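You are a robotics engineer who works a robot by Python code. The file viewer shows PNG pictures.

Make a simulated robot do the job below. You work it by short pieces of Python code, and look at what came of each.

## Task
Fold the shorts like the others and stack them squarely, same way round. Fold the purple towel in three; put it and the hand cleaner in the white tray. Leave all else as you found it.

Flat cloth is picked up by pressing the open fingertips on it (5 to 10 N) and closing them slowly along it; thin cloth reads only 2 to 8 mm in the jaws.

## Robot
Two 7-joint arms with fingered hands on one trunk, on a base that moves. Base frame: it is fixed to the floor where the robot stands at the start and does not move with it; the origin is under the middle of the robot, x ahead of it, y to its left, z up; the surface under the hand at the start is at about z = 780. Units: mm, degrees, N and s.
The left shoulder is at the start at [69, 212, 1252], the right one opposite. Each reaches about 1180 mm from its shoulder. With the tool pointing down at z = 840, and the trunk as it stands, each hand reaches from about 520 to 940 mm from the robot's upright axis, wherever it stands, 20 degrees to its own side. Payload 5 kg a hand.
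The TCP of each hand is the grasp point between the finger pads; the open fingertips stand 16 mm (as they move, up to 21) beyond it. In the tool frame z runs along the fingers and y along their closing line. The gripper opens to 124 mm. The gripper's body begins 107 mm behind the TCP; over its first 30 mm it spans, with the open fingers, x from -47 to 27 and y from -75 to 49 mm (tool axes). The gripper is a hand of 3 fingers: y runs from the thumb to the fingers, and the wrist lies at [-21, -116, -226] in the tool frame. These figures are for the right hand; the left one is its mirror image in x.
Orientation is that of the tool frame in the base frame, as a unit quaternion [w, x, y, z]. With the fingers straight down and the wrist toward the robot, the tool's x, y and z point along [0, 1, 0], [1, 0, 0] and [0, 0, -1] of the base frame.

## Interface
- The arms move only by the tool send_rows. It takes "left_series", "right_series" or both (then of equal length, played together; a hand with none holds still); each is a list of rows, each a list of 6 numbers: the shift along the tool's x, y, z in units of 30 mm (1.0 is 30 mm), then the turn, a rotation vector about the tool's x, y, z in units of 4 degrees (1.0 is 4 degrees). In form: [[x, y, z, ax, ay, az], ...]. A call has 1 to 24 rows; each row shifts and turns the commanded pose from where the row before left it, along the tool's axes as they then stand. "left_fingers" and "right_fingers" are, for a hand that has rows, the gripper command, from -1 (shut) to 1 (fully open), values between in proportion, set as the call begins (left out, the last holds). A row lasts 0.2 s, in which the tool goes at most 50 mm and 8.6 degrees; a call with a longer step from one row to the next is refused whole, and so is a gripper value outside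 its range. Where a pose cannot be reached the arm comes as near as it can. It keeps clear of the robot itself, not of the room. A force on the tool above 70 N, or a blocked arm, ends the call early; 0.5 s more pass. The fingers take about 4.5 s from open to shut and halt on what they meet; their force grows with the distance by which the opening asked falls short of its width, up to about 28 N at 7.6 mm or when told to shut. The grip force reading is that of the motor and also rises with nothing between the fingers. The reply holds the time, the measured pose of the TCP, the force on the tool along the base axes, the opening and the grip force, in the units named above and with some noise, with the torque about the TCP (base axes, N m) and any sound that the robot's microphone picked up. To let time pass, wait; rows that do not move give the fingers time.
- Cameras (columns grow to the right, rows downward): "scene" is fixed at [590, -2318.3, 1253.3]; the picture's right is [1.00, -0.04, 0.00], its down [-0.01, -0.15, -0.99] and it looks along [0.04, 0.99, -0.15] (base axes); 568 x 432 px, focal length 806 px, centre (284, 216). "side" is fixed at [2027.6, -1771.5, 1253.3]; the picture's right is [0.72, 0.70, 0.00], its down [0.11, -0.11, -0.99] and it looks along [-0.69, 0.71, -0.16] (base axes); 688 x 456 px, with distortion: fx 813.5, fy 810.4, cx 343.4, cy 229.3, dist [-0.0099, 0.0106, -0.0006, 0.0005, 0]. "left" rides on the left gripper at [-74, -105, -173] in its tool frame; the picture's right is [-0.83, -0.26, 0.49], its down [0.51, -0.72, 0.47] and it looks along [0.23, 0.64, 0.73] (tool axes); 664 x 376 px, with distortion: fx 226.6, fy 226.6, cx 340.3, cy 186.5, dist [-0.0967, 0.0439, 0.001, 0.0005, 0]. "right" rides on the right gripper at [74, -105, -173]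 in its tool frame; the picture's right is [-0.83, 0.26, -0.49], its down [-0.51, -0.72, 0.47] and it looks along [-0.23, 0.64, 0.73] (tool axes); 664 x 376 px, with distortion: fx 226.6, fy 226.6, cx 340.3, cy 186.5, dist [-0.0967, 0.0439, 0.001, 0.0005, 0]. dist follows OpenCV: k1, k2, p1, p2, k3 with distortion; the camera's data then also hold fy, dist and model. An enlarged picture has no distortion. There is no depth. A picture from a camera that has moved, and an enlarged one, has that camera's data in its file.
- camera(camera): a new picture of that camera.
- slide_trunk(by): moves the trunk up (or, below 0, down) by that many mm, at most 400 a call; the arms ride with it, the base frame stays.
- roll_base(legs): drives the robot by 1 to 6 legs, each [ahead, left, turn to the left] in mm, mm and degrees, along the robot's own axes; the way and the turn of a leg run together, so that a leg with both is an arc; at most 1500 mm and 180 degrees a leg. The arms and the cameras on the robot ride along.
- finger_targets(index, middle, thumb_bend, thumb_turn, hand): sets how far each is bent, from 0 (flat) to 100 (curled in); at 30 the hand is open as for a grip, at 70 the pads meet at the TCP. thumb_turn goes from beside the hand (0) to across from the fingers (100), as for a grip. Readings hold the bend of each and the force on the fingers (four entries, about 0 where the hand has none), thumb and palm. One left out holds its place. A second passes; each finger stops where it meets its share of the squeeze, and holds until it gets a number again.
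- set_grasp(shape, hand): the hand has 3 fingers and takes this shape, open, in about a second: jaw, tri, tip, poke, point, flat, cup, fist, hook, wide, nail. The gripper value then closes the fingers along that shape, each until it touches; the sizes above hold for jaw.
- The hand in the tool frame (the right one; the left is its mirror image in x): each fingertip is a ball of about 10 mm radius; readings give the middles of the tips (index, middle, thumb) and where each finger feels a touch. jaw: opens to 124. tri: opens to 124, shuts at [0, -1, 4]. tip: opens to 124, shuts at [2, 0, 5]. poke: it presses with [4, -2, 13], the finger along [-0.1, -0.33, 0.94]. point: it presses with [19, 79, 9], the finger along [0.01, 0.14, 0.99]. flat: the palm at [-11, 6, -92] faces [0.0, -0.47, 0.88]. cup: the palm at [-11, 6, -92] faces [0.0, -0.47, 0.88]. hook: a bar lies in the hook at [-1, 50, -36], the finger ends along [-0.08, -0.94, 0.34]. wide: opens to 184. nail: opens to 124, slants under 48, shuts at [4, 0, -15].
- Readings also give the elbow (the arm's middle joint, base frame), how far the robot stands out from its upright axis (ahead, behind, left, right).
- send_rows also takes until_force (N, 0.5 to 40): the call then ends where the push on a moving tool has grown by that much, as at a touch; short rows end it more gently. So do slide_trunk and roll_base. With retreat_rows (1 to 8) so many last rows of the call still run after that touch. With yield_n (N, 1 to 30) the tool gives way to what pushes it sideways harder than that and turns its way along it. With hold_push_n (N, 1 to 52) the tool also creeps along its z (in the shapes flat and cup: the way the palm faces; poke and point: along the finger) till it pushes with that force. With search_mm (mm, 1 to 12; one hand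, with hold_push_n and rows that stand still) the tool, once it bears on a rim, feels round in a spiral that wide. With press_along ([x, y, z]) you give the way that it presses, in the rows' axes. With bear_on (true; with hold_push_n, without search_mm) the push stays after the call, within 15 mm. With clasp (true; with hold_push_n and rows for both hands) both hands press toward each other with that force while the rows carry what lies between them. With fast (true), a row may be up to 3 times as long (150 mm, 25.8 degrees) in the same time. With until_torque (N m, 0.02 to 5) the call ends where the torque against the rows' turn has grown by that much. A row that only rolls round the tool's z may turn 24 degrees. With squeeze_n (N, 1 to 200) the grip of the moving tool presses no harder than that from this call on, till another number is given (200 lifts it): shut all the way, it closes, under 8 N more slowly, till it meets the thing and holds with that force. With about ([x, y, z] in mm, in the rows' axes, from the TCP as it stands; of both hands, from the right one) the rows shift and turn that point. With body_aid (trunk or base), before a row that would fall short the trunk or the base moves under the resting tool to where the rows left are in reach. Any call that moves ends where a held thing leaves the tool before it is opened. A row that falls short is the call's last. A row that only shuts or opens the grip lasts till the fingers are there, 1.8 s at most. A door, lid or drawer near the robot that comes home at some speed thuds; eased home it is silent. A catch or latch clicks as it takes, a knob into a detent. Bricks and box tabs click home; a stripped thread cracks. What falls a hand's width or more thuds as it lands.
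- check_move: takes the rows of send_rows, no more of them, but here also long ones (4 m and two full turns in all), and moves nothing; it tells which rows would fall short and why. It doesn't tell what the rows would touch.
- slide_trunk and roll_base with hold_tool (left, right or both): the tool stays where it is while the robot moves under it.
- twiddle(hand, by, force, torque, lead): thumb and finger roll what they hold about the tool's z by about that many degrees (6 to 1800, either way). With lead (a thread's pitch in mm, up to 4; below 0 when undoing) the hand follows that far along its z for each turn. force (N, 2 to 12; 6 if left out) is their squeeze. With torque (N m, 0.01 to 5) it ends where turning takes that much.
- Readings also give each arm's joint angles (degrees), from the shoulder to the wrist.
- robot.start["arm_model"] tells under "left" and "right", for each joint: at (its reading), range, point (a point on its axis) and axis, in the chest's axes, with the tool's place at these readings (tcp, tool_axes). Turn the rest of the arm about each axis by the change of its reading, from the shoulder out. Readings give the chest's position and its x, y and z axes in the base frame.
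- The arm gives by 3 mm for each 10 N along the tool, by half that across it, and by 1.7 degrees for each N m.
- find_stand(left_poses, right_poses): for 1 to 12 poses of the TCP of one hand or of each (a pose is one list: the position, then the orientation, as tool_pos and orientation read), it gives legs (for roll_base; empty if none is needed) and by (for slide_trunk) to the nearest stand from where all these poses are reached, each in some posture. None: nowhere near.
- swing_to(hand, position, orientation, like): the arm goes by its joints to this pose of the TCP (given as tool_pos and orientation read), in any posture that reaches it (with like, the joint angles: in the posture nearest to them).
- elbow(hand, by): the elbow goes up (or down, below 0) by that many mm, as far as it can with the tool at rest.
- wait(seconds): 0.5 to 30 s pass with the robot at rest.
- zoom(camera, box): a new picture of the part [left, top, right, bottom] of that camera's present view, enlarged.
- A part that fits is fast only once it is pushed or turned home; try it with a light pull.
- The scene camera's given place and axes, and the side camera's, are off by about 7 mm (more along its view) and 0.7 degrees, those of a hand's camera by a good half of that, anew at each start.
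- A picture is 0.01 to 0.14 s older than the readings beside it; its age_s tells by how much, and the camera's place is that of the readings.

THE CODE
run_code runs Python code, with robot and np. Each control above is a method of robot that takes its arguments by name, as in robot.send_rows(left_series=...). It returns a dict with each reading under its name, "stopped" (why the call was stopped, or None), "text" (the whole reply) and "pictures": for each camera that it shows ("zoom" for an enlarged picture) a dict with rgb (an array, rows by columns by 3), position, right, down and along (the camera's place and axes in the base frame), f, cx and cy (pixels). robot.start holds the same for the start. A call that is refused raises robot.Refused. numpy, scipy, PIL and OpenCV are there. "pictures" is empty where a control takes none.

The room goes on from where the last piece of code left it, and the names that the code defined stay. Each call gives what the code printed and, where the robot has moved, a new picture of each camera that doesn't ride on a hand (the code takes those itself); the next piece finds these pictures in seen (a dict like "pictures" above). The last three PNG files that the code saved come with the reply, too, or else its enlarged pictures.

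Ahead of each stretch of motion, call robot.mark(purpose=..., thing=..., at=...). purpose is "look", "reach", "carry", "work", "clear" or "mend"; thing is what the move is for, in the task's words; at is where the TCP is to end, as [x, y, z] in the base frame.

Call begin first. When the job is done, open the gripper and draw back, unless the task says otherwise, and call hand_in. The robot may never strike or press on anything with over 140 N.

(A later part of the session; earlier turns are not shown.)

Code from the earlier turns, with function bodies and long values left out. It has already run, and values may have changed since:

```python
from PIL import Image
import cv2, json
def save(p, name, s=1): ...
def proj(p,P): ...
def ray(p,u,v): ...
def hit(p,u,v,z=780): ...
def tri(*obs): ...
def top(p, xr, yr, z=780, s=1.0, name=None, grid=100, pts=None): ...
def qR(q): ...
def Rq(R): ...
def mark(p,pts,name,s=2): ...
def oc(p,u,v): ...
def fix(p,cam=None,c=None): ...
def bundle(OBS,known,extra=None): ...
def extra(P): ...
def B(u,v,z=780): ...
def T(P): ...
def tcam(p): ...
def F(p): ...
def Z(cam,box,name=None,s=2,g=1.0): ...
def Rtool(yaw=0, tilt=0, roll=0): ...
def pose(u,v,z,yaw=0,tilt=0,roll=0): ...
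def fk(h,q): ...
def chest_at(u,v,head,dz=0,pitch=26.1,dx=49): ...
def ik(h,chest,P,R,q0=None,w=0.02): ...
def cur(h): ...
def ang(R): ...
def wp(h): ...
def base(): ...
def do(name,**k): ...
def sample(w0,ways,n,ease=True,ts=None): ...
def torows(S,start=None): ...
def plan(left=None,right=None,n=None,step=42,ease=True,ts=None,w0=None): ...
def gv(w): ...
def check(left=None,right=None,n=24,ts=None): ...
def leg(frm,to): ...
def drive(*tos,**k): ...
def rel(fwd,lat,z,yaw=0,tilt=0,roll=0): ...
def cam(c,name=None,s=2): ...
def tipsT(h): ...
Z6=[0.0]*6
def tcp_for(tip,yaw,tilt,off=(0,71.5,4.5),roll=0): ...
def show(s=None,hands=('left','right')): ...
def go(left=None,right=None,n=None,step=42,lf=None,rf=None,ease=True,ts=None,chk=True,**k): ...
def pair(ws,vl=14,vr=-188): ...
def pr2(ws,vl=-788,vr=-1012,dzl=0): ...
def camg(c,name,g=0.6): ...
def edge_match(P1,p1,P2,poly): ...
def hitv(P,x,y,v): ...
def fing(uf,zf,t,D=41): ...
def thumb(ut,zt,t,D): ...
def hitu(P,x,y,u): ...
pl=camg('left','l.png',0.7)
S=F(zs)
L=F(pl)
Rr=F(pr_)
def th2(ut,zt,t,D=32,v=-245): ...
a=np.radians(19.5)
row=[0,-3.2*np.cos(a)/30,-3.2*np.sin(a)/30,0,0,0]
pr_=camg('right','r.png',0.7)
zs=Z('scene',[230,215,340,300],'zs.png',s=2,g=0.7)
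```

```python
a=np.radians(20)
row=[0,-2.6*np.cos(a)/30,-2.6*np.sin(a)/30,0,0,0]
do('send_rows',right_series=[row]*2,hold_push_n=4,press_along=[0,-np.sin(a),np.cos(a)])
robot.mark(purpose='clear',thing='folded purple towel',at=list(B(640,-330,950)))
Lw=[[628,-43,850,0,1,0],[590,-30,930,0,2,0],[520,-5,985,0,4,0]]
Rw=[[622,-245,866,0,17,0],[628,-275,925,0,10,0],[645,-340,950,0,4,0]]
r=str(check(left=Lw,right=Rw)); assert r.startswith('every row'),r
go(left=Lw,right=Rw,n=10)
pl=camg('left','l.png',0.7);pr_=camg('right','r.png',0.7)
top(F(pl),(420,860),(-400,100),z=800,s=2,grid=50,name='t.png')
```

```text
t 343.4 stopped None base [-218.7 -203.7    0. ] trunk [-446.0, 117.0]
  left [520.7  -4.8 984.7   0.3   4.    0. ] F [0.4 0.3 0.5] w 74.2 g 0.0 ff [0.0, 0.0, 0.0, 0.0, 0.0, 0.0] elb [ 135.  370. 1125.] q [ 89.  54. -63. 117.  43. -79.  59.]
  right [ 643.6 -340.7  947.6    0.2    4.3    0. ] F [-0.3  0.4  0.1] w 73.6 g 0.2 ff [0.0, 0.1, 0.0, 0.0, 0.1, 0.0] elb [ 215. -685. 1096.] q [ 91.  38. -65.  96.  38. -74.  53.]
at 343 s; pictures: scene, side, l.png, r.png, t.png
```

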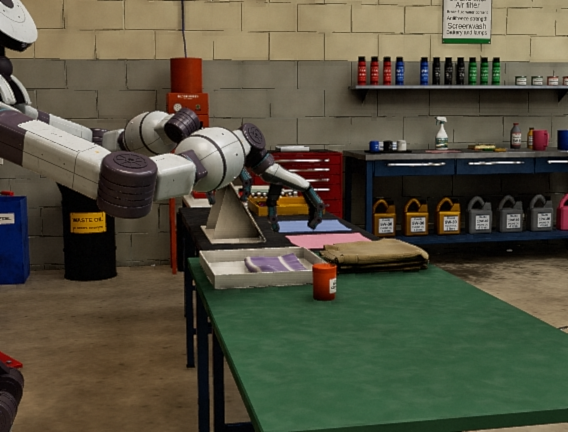

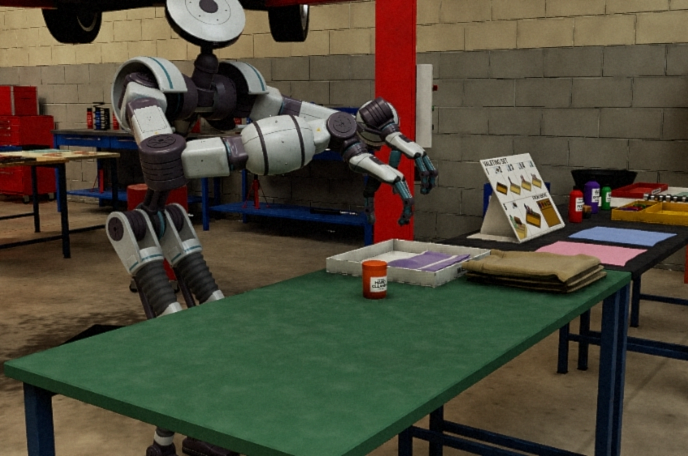

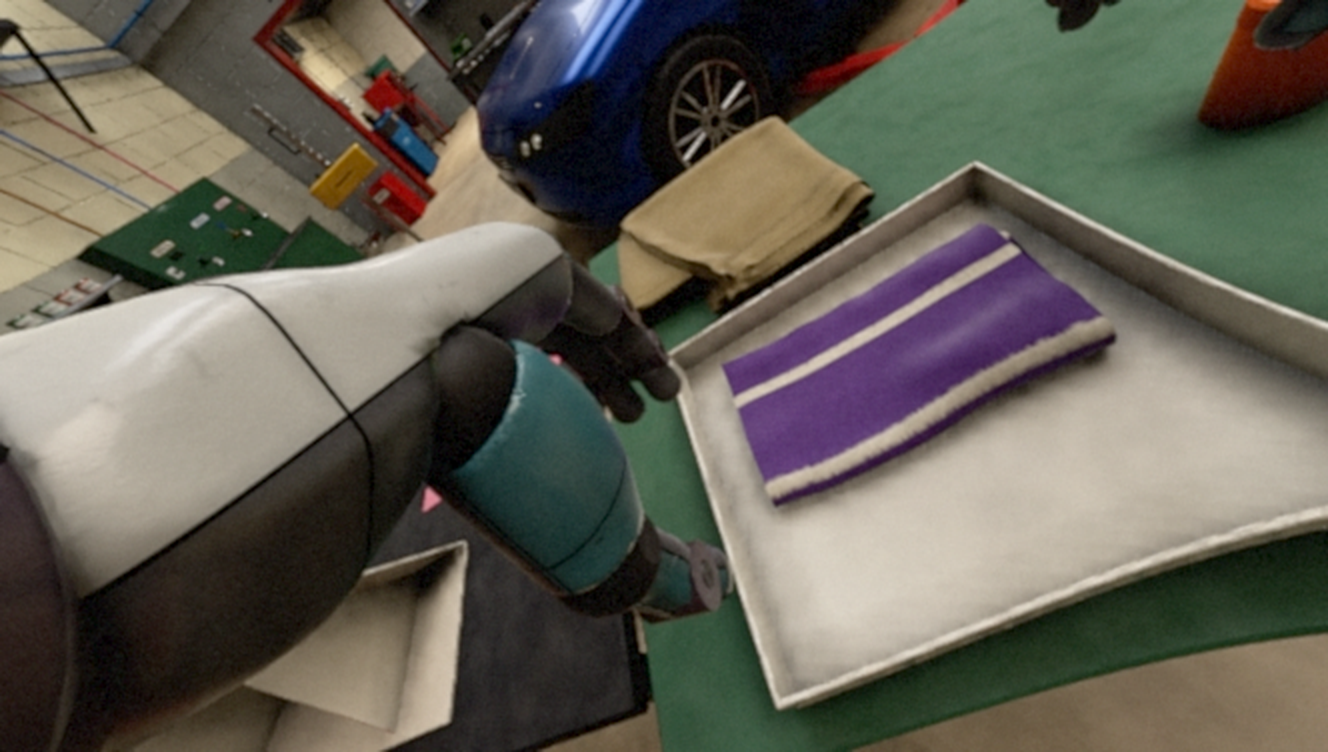

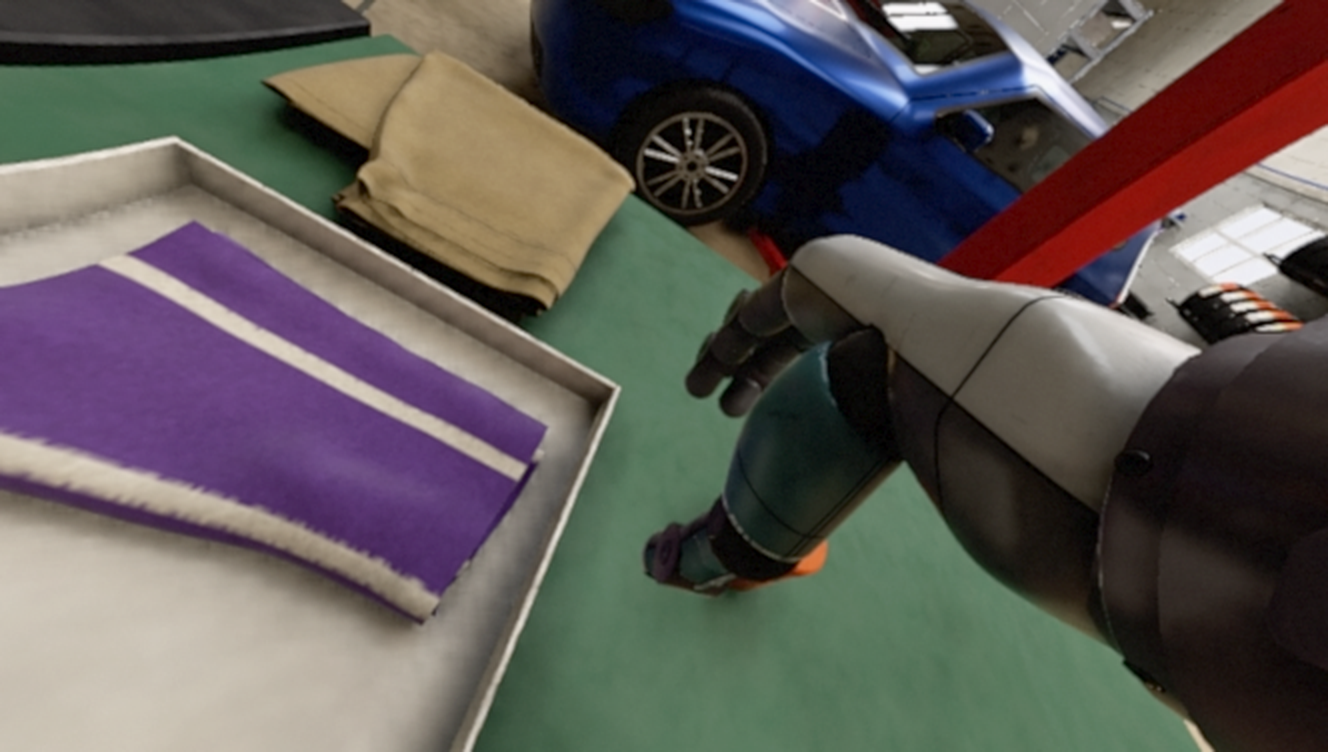

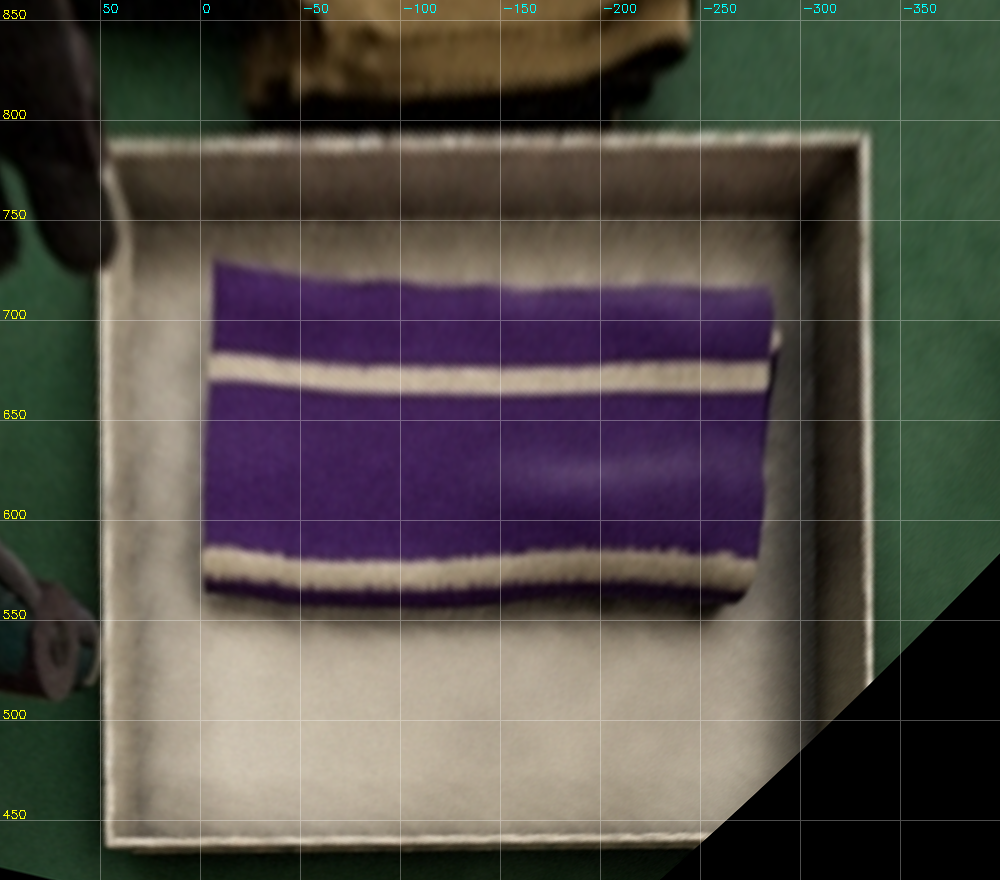

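```python
zr=Z('right',[150,190,320,330],'zr.png',s=2,g=0.6)
zs=Z('scene',[235,235,345,310],'zs.png',s=2,g=0.7)
zd=Z('side',[350,230,480,305],'zd.png',s=2,g=0.7)
```

```text
at 343 s; pictures: zr.png, zs.png, zd.png
```

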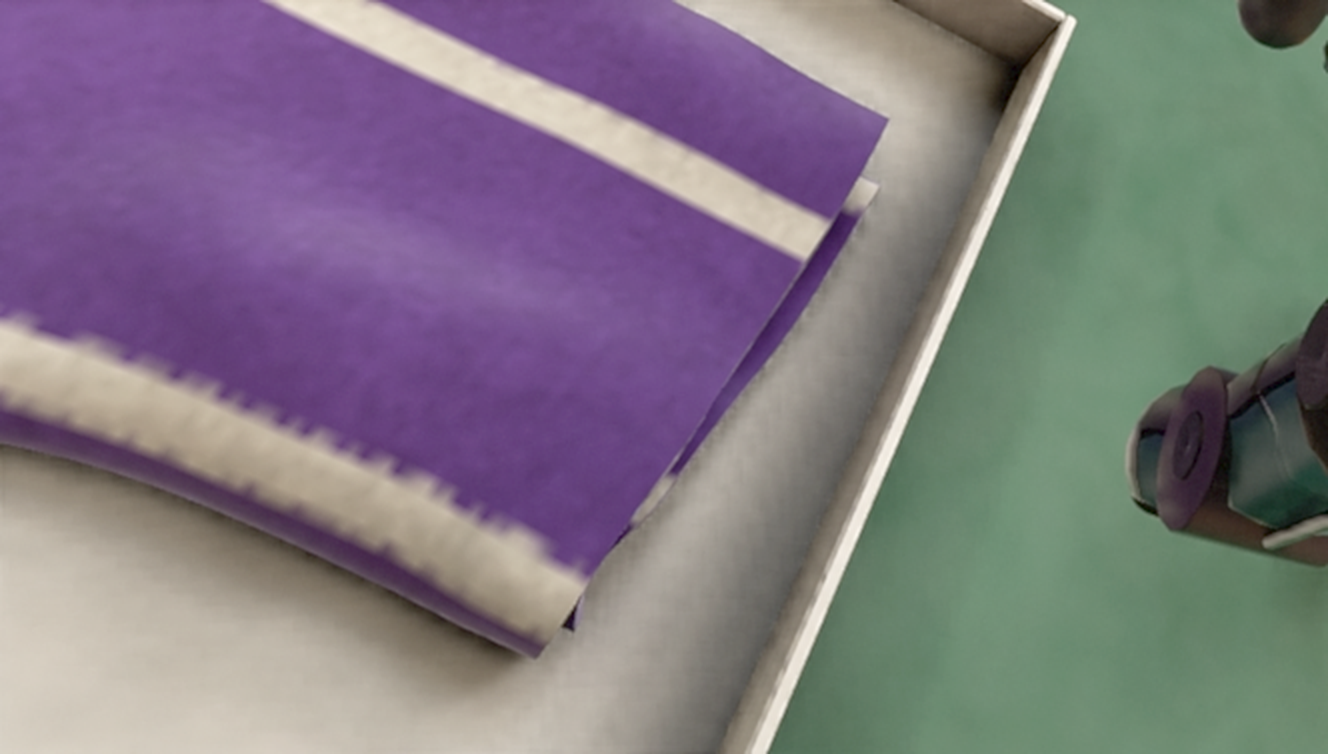

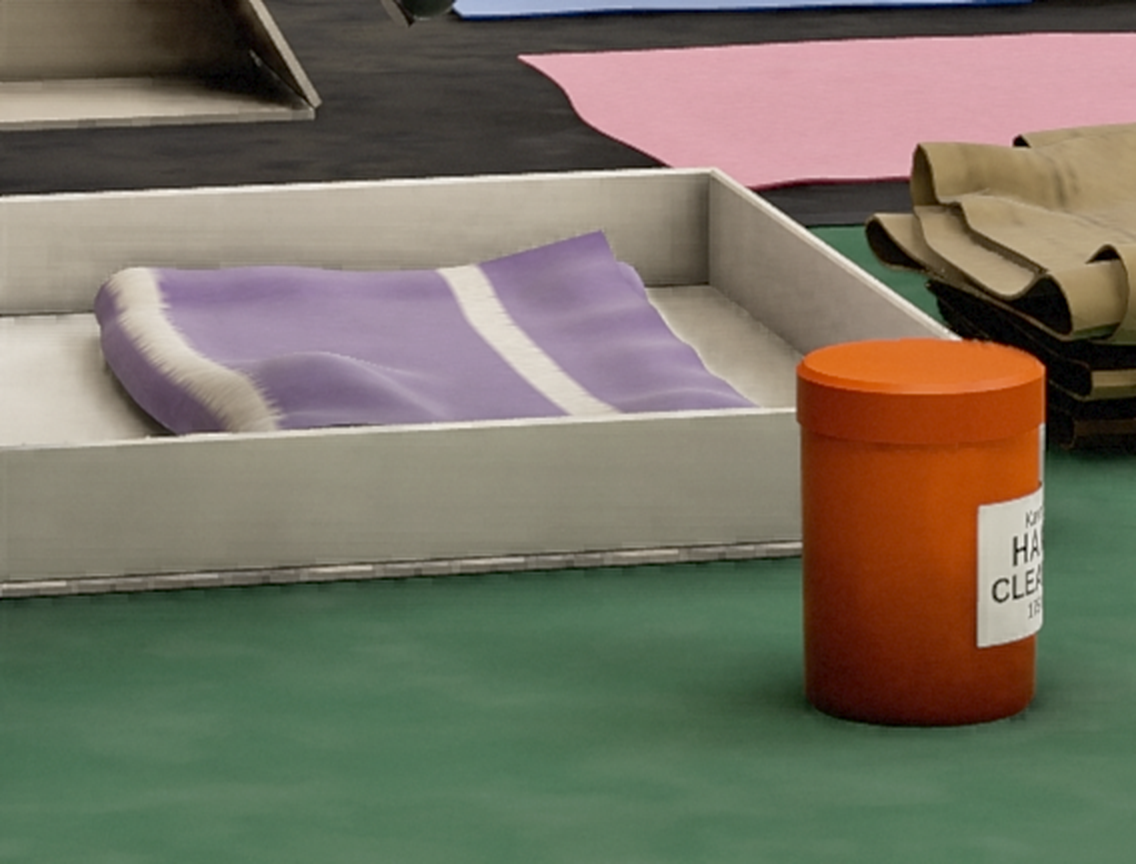

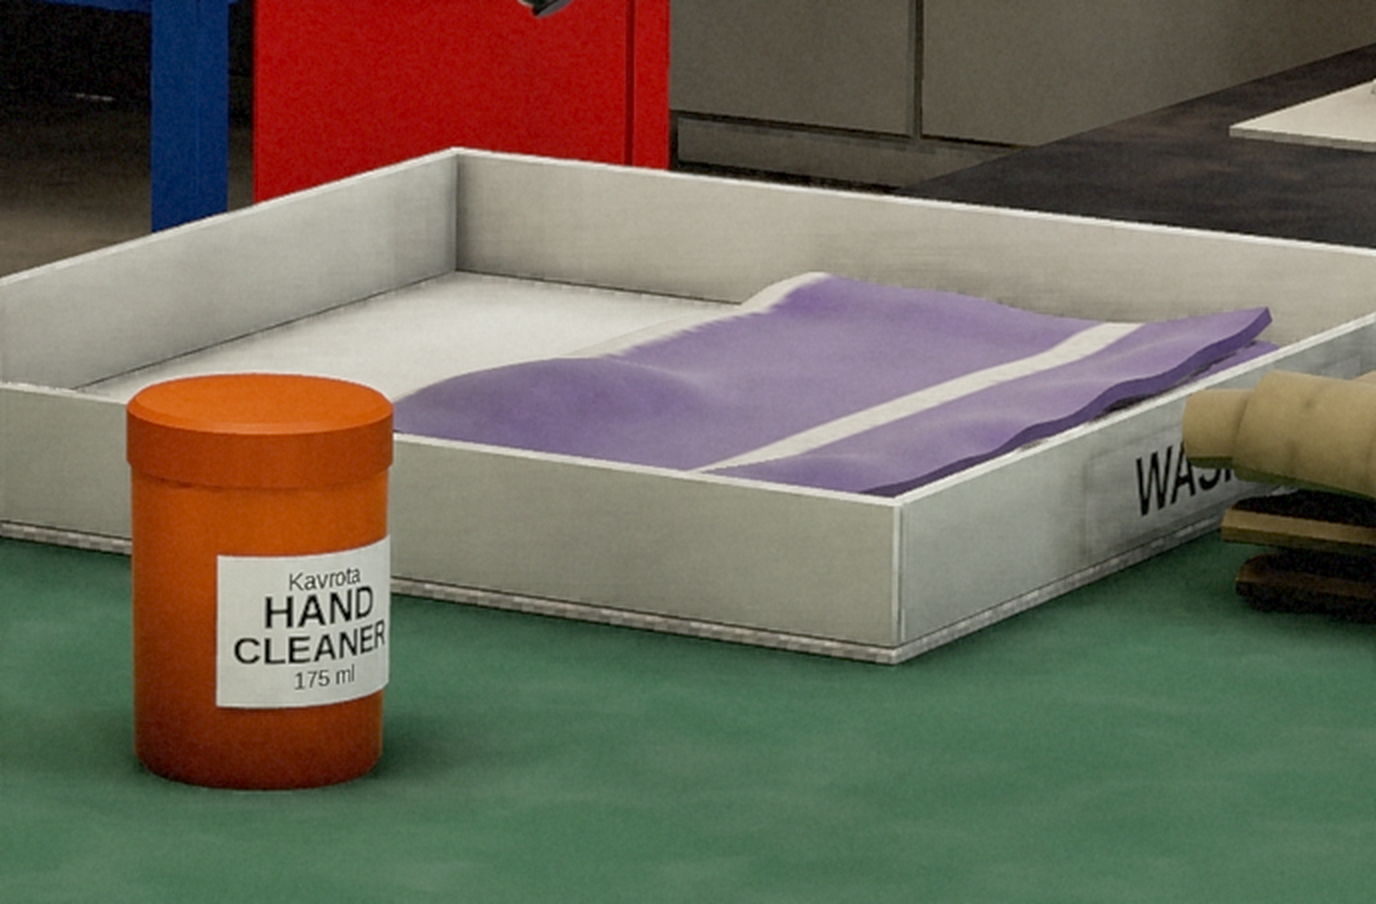

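```python
show()
print(tipsT('right'))
pr=camg('right','r.png',1.0)
pl=camg('left','l.png',1.0)
ps=camg('side','s.png',1.0)
```

```text
t 343.4 stopped None base [-218.7 -203.7    0. ] trunk [-446.0, 117.0]
  left [520.7  -4.8 984.7   0.3   4.    0. ] F [0.4 0.3 0.5] w 74.2 g 0.0 ff [0.0, 0.0, 0.0, 0.0, 0.0, 0.0] elb [ 135.  370. 1125.] q [ 89.  54. -63. 117.  43. -79.  59.]
  right [ 643.6 -340.7  947.6    0.2    4.3    0. ] F [-0.3  0.4  0.1] w 73.6 g 0.2 ff [0.0, 0.1, 0.0, 0.0, 0.1, 0.0] elb [ 215. -685. 1096.] q [ 91.  38. -65.  96.  38. -74.  53.]
[array([ 689.43862601, -332.45494752,  945.84722788]), array([ 690.95080055, -355.94903995,  945.64486936]), array([ 594.95786134, -340.62957145,  941.12275634])]
at 343 s; pictures: r.png, l.png, s.png
```

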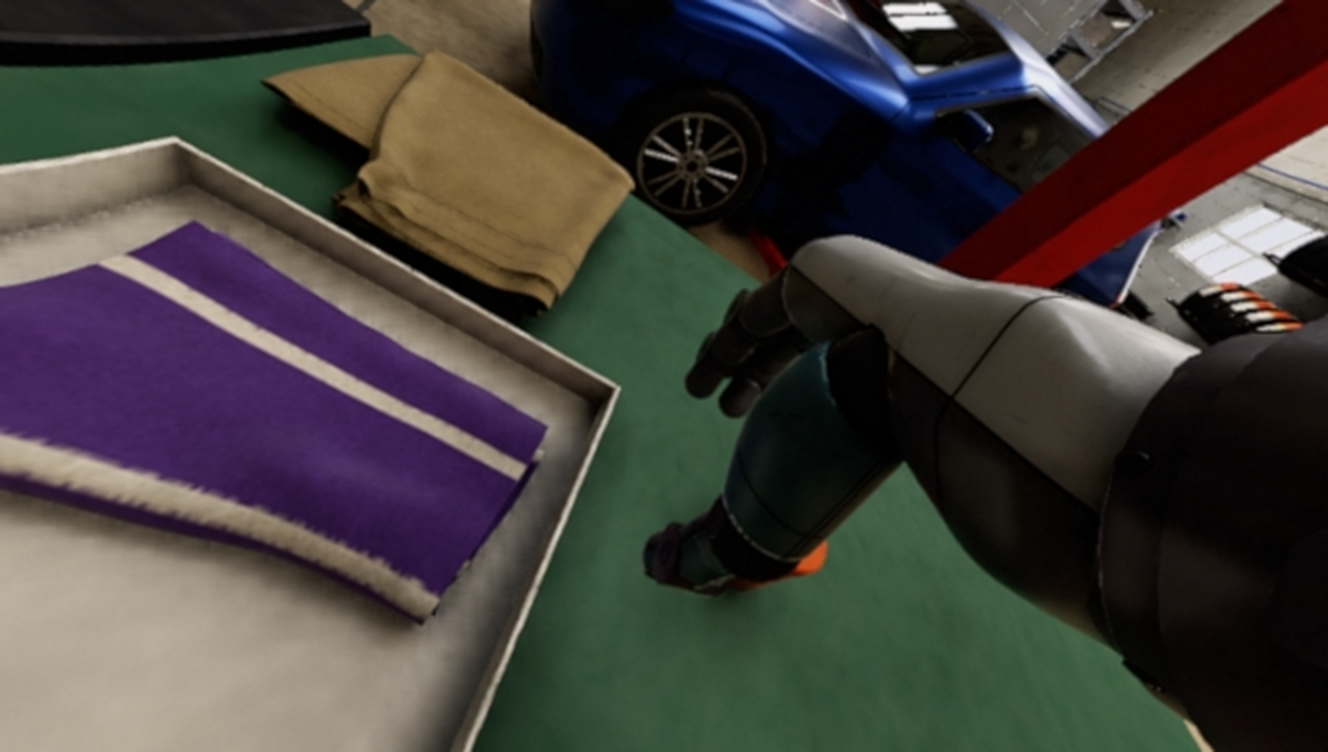

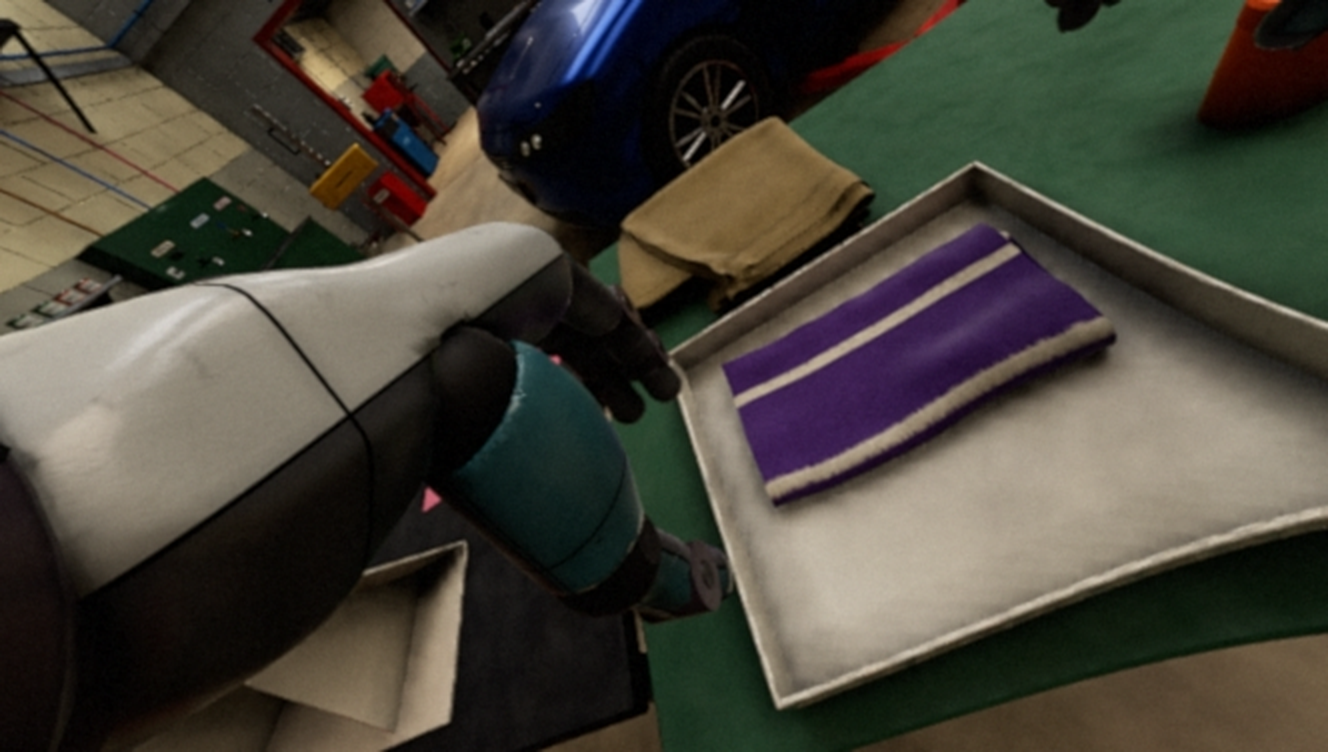

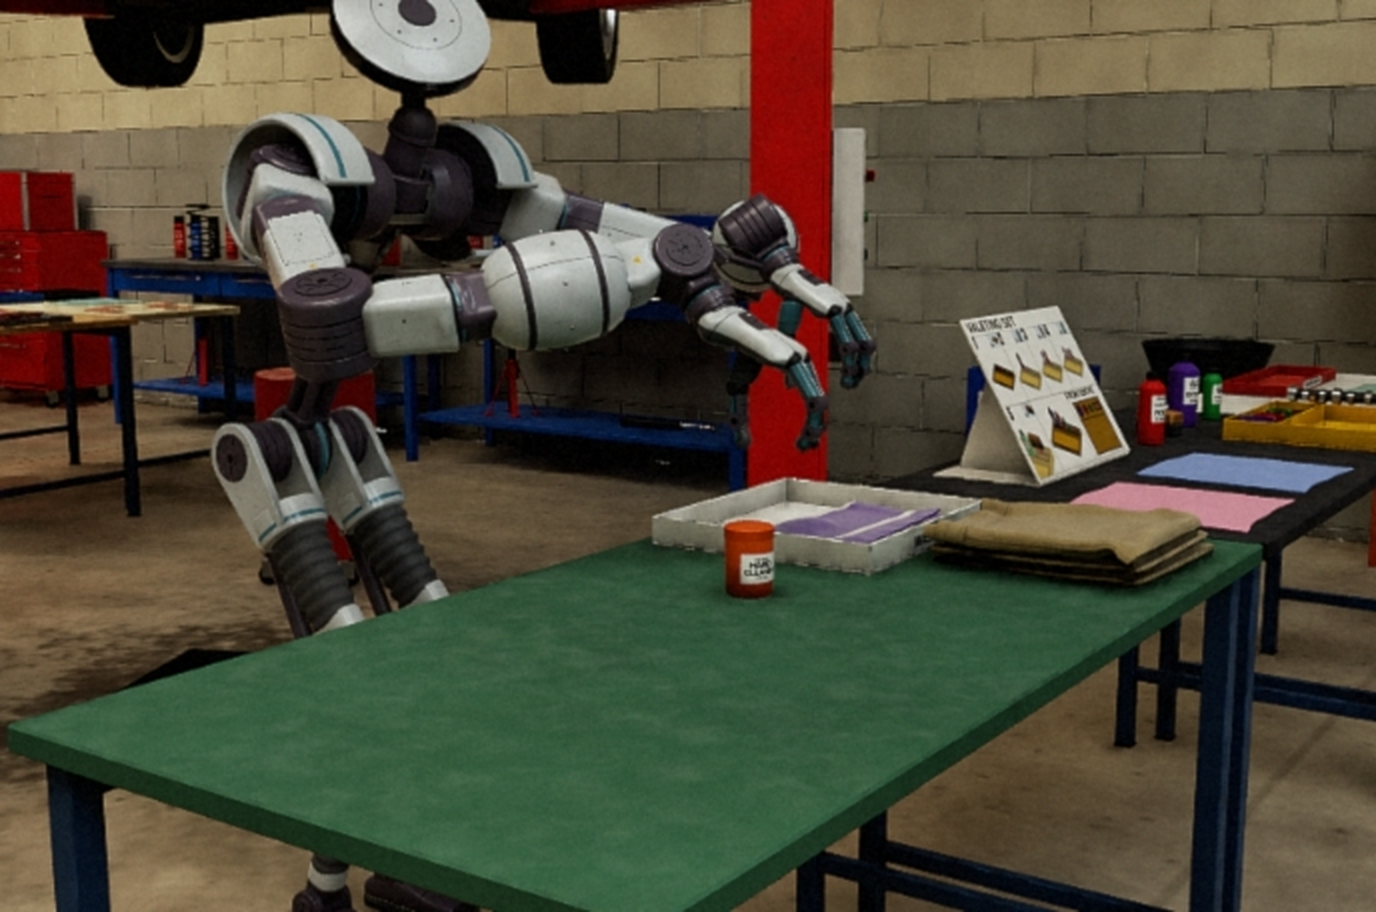

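```python
def overlay(p,name,cu,cv,r=29.5,z0=780,z1=864,s=2,g=0.7):
    P=F(p)
    im=(255*(p['rgb']/255.)**g).astype(np.uint8)
    im=cv2.resize(im,None,fx=s,fy=s,interpolation=cv2.INTER_CUBIC)
    a=np.linspace(0,2*np.pi,40)
    for z in (z0,z1):
        pts=np.stack([cu+r*np.cos(a),cv+r*np.sin(a),np.full_like(a,z)],-1)
        uv=proj(P,pts)*s
        for q in uv: cv2.circle(im,(int(q[0]),int(q[1])),1,(0,255,255),-1)
    Image.fromarray(im).save(name)
z1=Z('side',[340,240,420,310]); overlay(z1,'a.png',693.5,-480,s=1)
ps=cam('scene'); uv=proj(F(ps),np.array([[693.5,-480,822.]]))[0]; print(uv)
z2=Z('scene',[int(uv[0]-48),int(uv[1]-36),int(uv[0]+48),int(uv[1]+36)]); overlay(z2,'b.png',693.5,-480,s=1)
print(check(right=[[680,-440,935,0,3,0],[693,-478,900,0,2,0],[693,-478,841,0,2,0]]))
print(check(right=[[693,-478,841,0,2,0],[690,-470,915,0,2,0],[500,-215,915,0,2,0],[500,-215,845,0,2,0]]))
```

```text
[324.01100768 282.304925  ]
every row is in reach
right fingertips at the last pose, as now bent (base frame): [[809.0, -335.0, 837.0], [814.0, -357.0, 837.0], [717.0, -359.0, 836.0]]
every row is in reach
right fingertips at the last pose, as now bent (base frame): [[575.0, -108.0, 842.0], [579.0, -130.0, 842.0], [482.0, -132.0, 841.0]]
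at 343 s; pictures: scene, side, a.png, b.png
```

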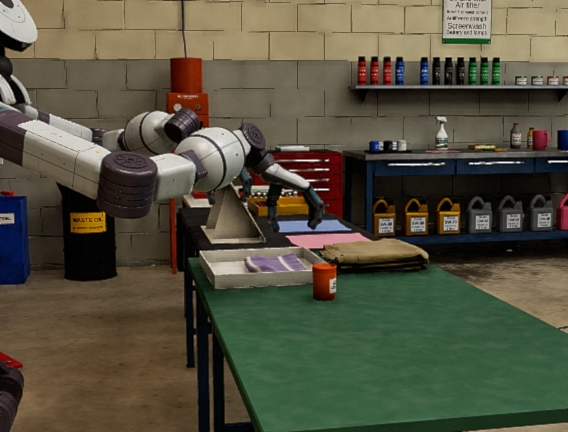

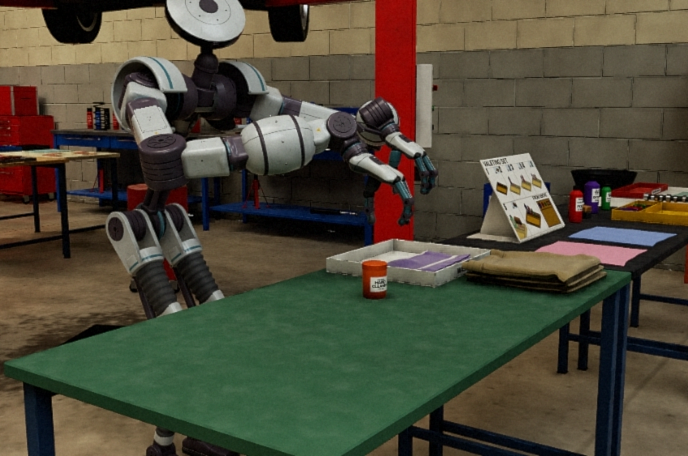

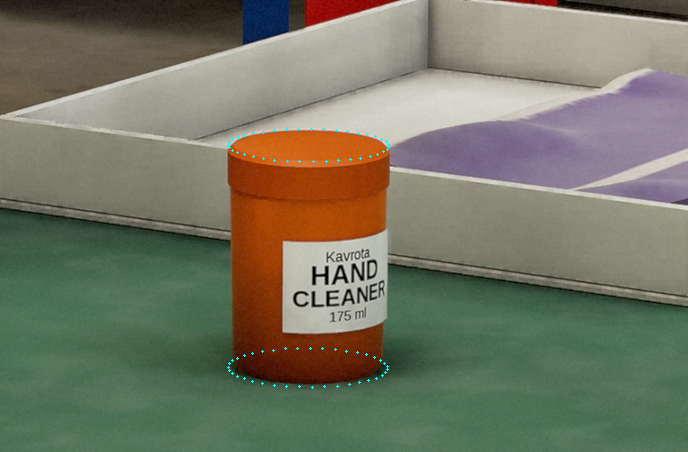

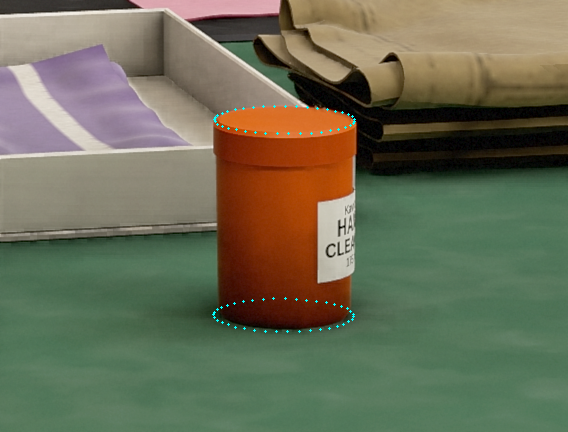

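```python
robot.mark(purpose='reach',thing='hand cleaner',at=list(B(693,-478,840)))
go(right=[[678,-440,935,0,3,0],[693,-478,895,0,2,0]],rf=100)
print(tipsT('right'))
pr=cam('right'); overlay(pr,'r.png',693.5,-480)
z2=Z('scene',[264,215,384,305],'b.png',s=1)
z1=Z('side',[315,215,435,305],'a.png',s=1)
```

```text
t 344.9 stopped None base [-218.7 -203.7    0. ] trunk [-446.0, 117.0]
  right [ 693.  -477.4  894.4   -0.2    1.6    0.2] F [-0.2  0.1  0.2] w 97.9 g 0.0 ff [0.0, 0.0, 0.0, 0.0, 0.1, 0.0] elb [ 187. -719. 1096.] q [ 89.  43. -63.  82.  46. -63.  39.]
[array([ 751.66823002, -469.57098868,  891.30428078]), array([ 753.31312501, -492.27440072,  890.68026004]), array([ 632.62656439, -477.19193362,  890.16716085])]
at 345 s; pictures: scene, side, r.png, b.png, a.png
```

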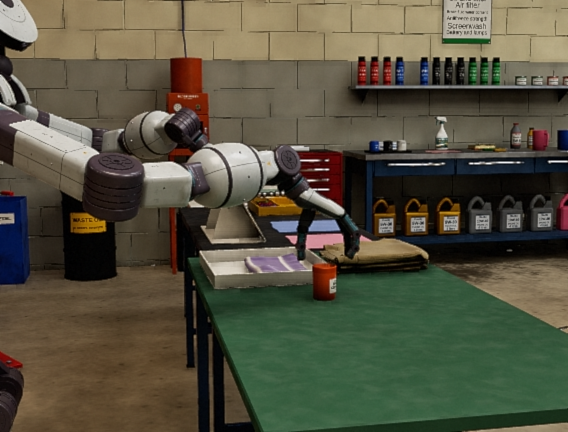

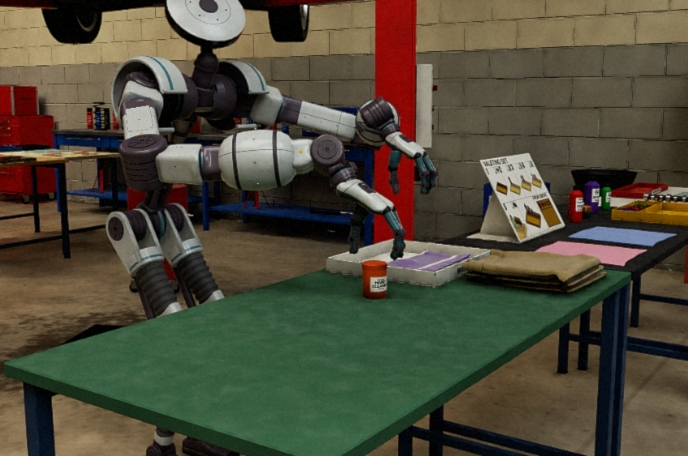

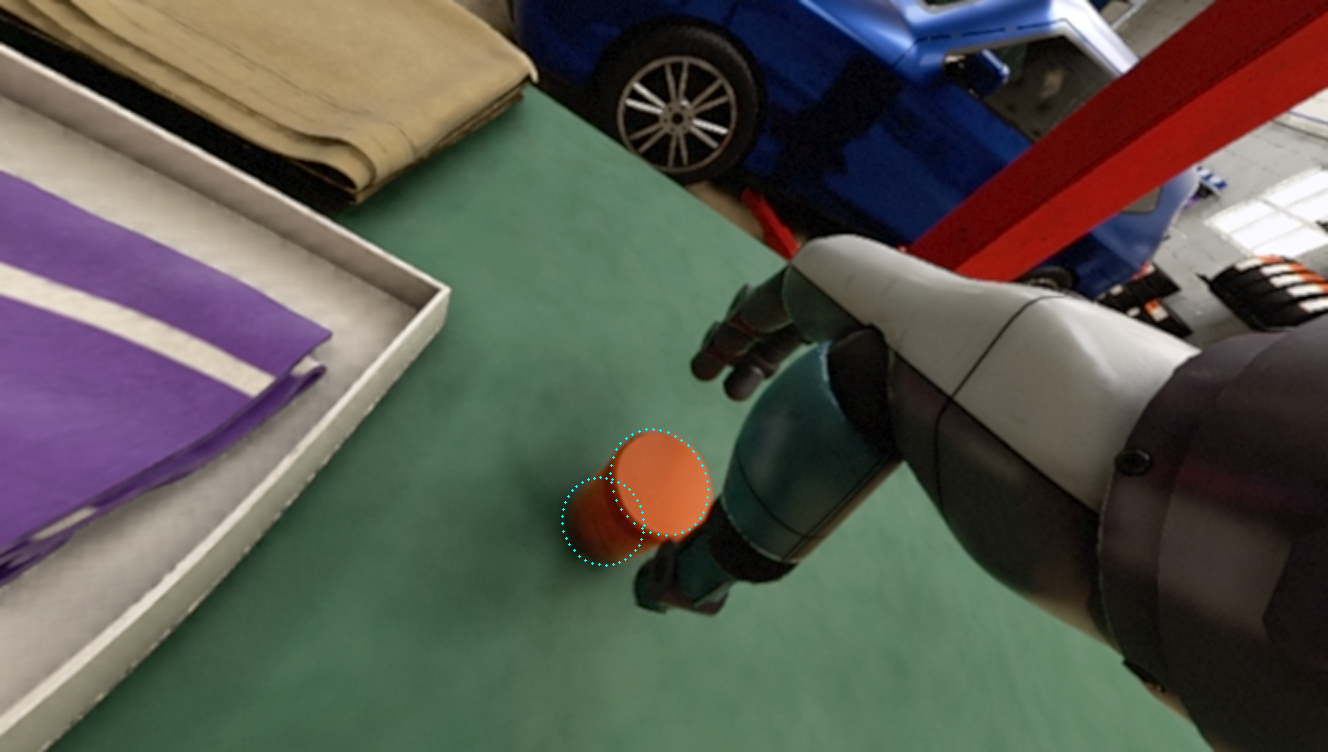

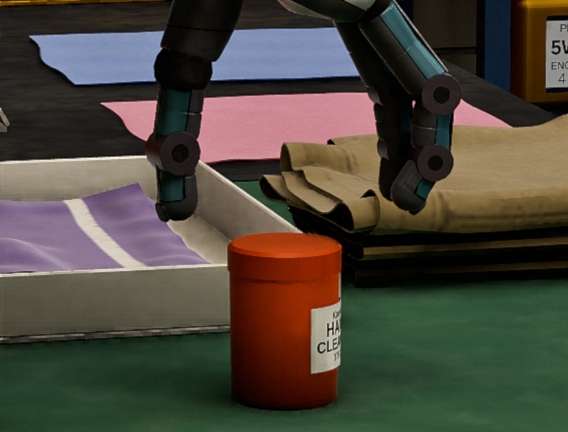

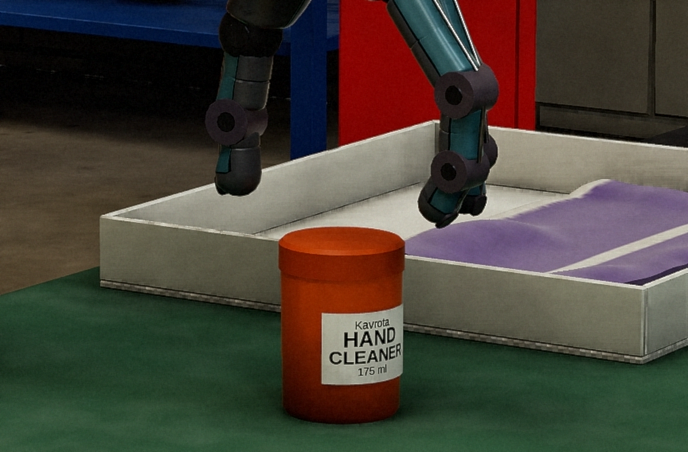

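```python
robot.mark(purpose='reach',thing='hand cleaner',at=list(B(693.5,-478.5,839)))
go(right=[[693.5,-478.5,839,0,1,0]],n=4,rf=84)
do('send_rows',right_series=[Z6]*2,right_fingers=-1,squeeze_n=16)
show()
z2=Z('scene',[264,215,384,305],'b.png',s=1)
z1=Z('side',[315,215,435,305],'a.png',s=1)
```

```text
t 346.2 stopped None base [-218.7 -203.7    0. ] trunk [-446.0, 117.0]
  right [ 693.7 -479.3  838.6   -0.3    1.3   -0.3] F [-0.1  0.3 -0.3] w 83.8 g 0.0 ff [0.1, 0.1, 0.1, 0.0, 0.0, 0.0] elb [ 184. -712. 1076.] q [ 86.  42. -65.  80.  44. -59.  40.]
t 348.6 stopped None base [-218.7 -203.7    0. ] trunk [-446.0, 117.0]
  left [521.2  -5.2 984.4   0.2   3.7  -0. ] F [0.3 0.2 0.2] w 74.2 g 0.0 ff [0.1, 0.0, 0.0, 0.0, 0.0, 0.1] elb [ 136.  370. 1125.] q [ 89.  54. -63. 117.  43. -79.  59.]
  right [ 693.6 -479.1  838.4   -0.3    1.3   -0.3] F [ 0.3  0.  -0.3] w 47.4 g 15.9 ff [9.3, 4.2, 0.0, 0.0, 14.1, 0.0] elb [ 184. -712. 1076.] q [ 86.  42. -65.  80.  44. -59.  40.]
at 349 s; pictures: scene, side, b.png, a.png
```

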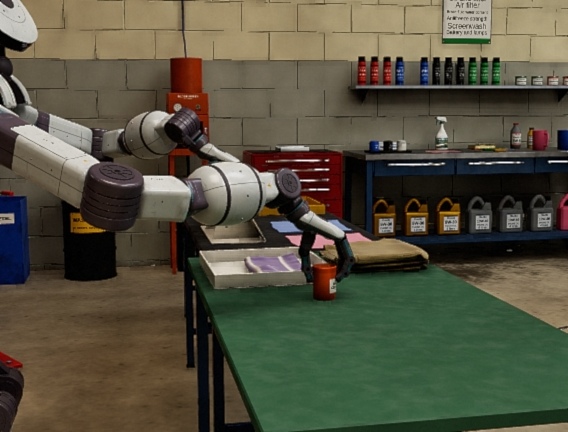

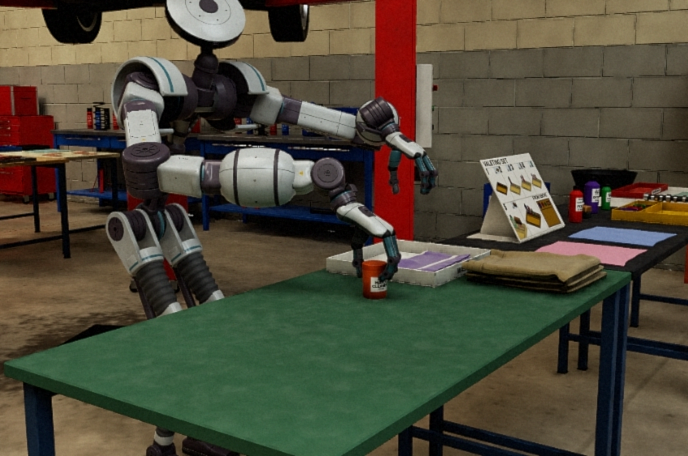

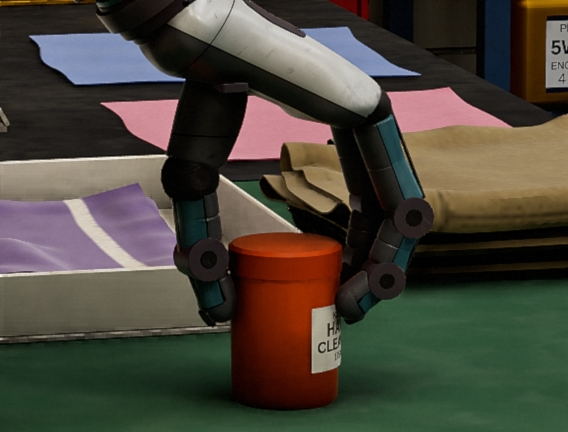

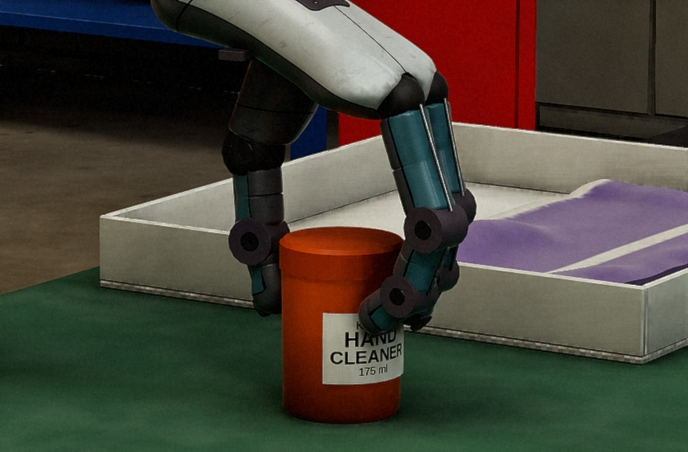

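```python
W=[[692,-476,885,0,1,0],[668,-440,912,0,1,0],[530,-262,912,0,1,0],[501,-226,892,0,1,0],[500,-225,858,0,1,0]]
r=str(check(right=W)); assert r.startswith('every row'), r
robot.mark(purpose='carry',thing='hand cleaner',at=list(B(500,-225,843)))
go(right=W,n=18)
pr=cam('right'); overlay(pr,'r.png',500,-225,z0=799,z1=883)
z2=Z('scene',[190,205,310,295],'b.png',s=1)
z1=Z('side',[305,195,425,285],'a.png',s=1)
```

```text
t 352.7 stopped None base [-218.7 -203.7    0. ] trunk [-446.0, 117.0]
  right [ 498.8 -226.1  859.4    0.2    0.7   -0.1] F [-0.5 -0.1 -1.8] w 46.7 g 16.3 ff [9.8, 4.8, 0.0, 0.1, 14.9, 0.0] elb [ 205. -651. 1033.] q [ 83.  33. -71. 111.  29. -85.  69.]
at 353 s; pictures: scene, side, r.png, b.png, a.png
```

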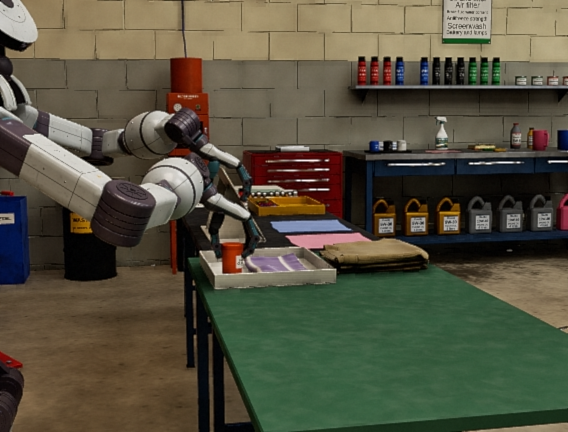

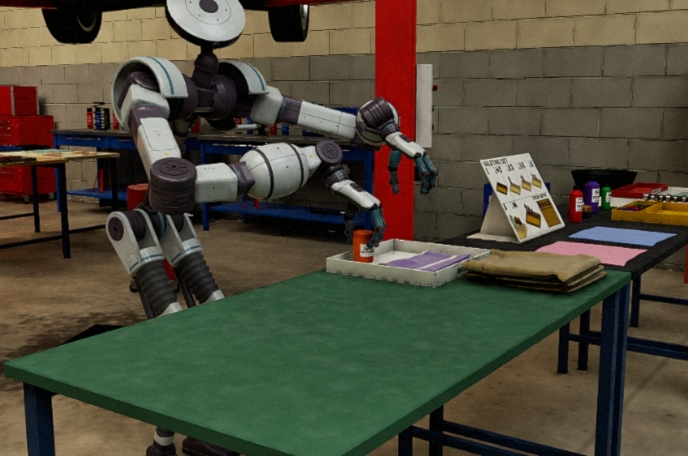

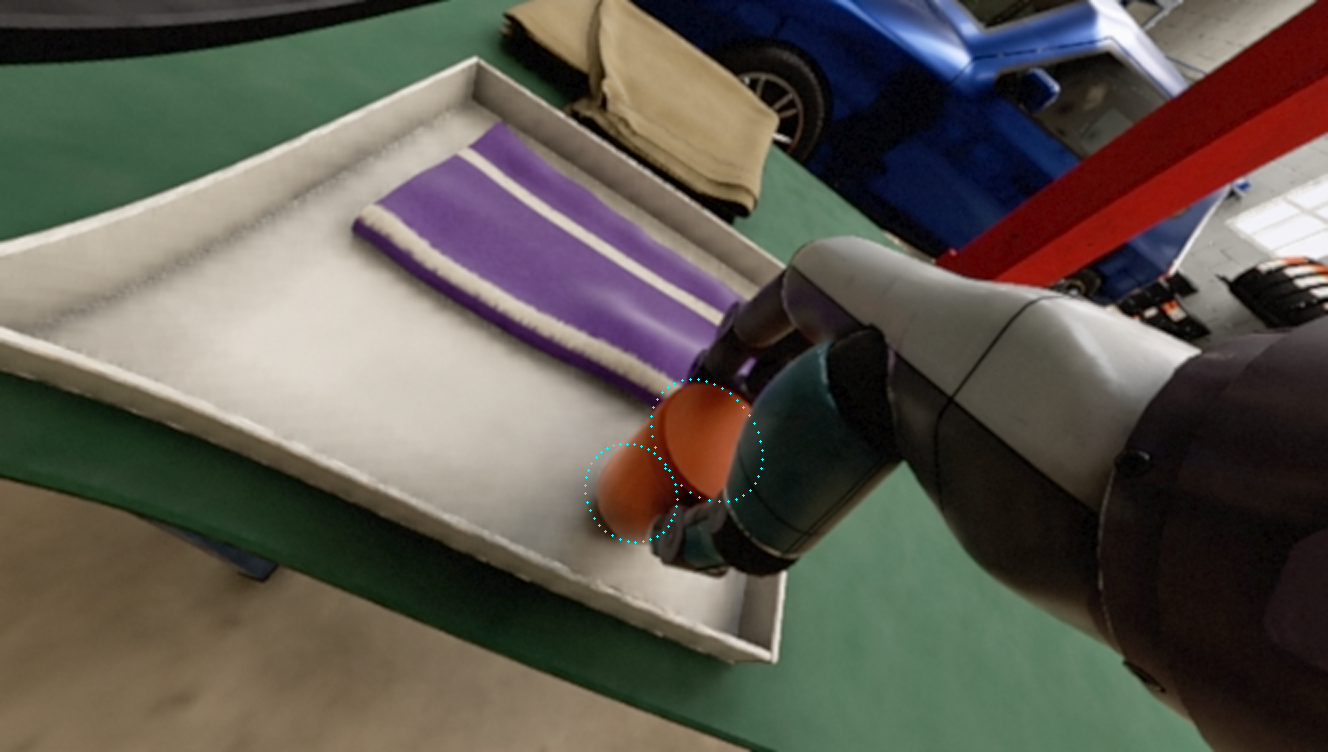

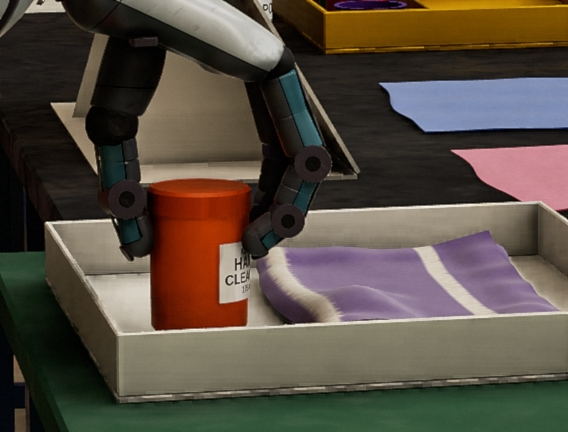

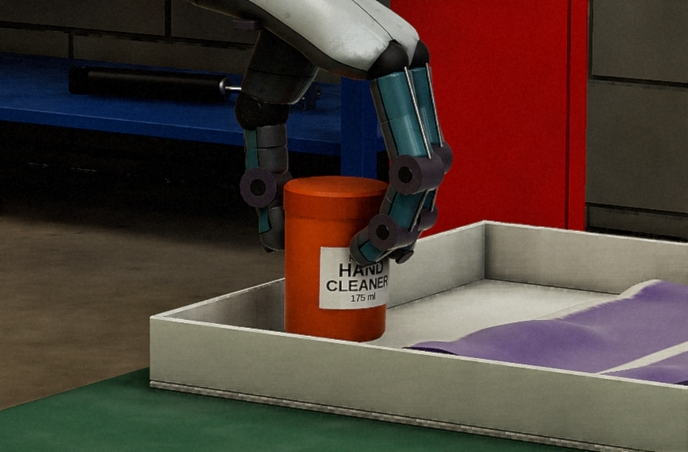

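```python
robot.mark(purpose='carry',thing='hand cleaner',at=list(B(500,-225,842)))
go(right=[[500,-225,838,0,1.2,0]],n=6,ease=False,until_force=2.5)
z2=Z('scene',[190,205,310,295],'b.png',s=1)
```

```text
t 354.6 stopped stopped in row 6 (right hand): the force on the tool changed by as much as was asked; the commanded pose now lies on the row's line, as far along as the tool got base [-218.7 -203.7    0. ] trunk [-446.0, 117.0]
  right [ 499.8 -224.3  843.2    0.1    1.2    0.3] F [-0.1  0.1 -1.7] w 46.1 g 15.8 ff [10.8, 5.3, 0.1, 0.0, 15.6, 0.0] elb [ 200. -651. 1023.] q [ 81.  33. -71. 110.  27. -84.  70.]
at 355 s; pictures: scene, side, b.png
```

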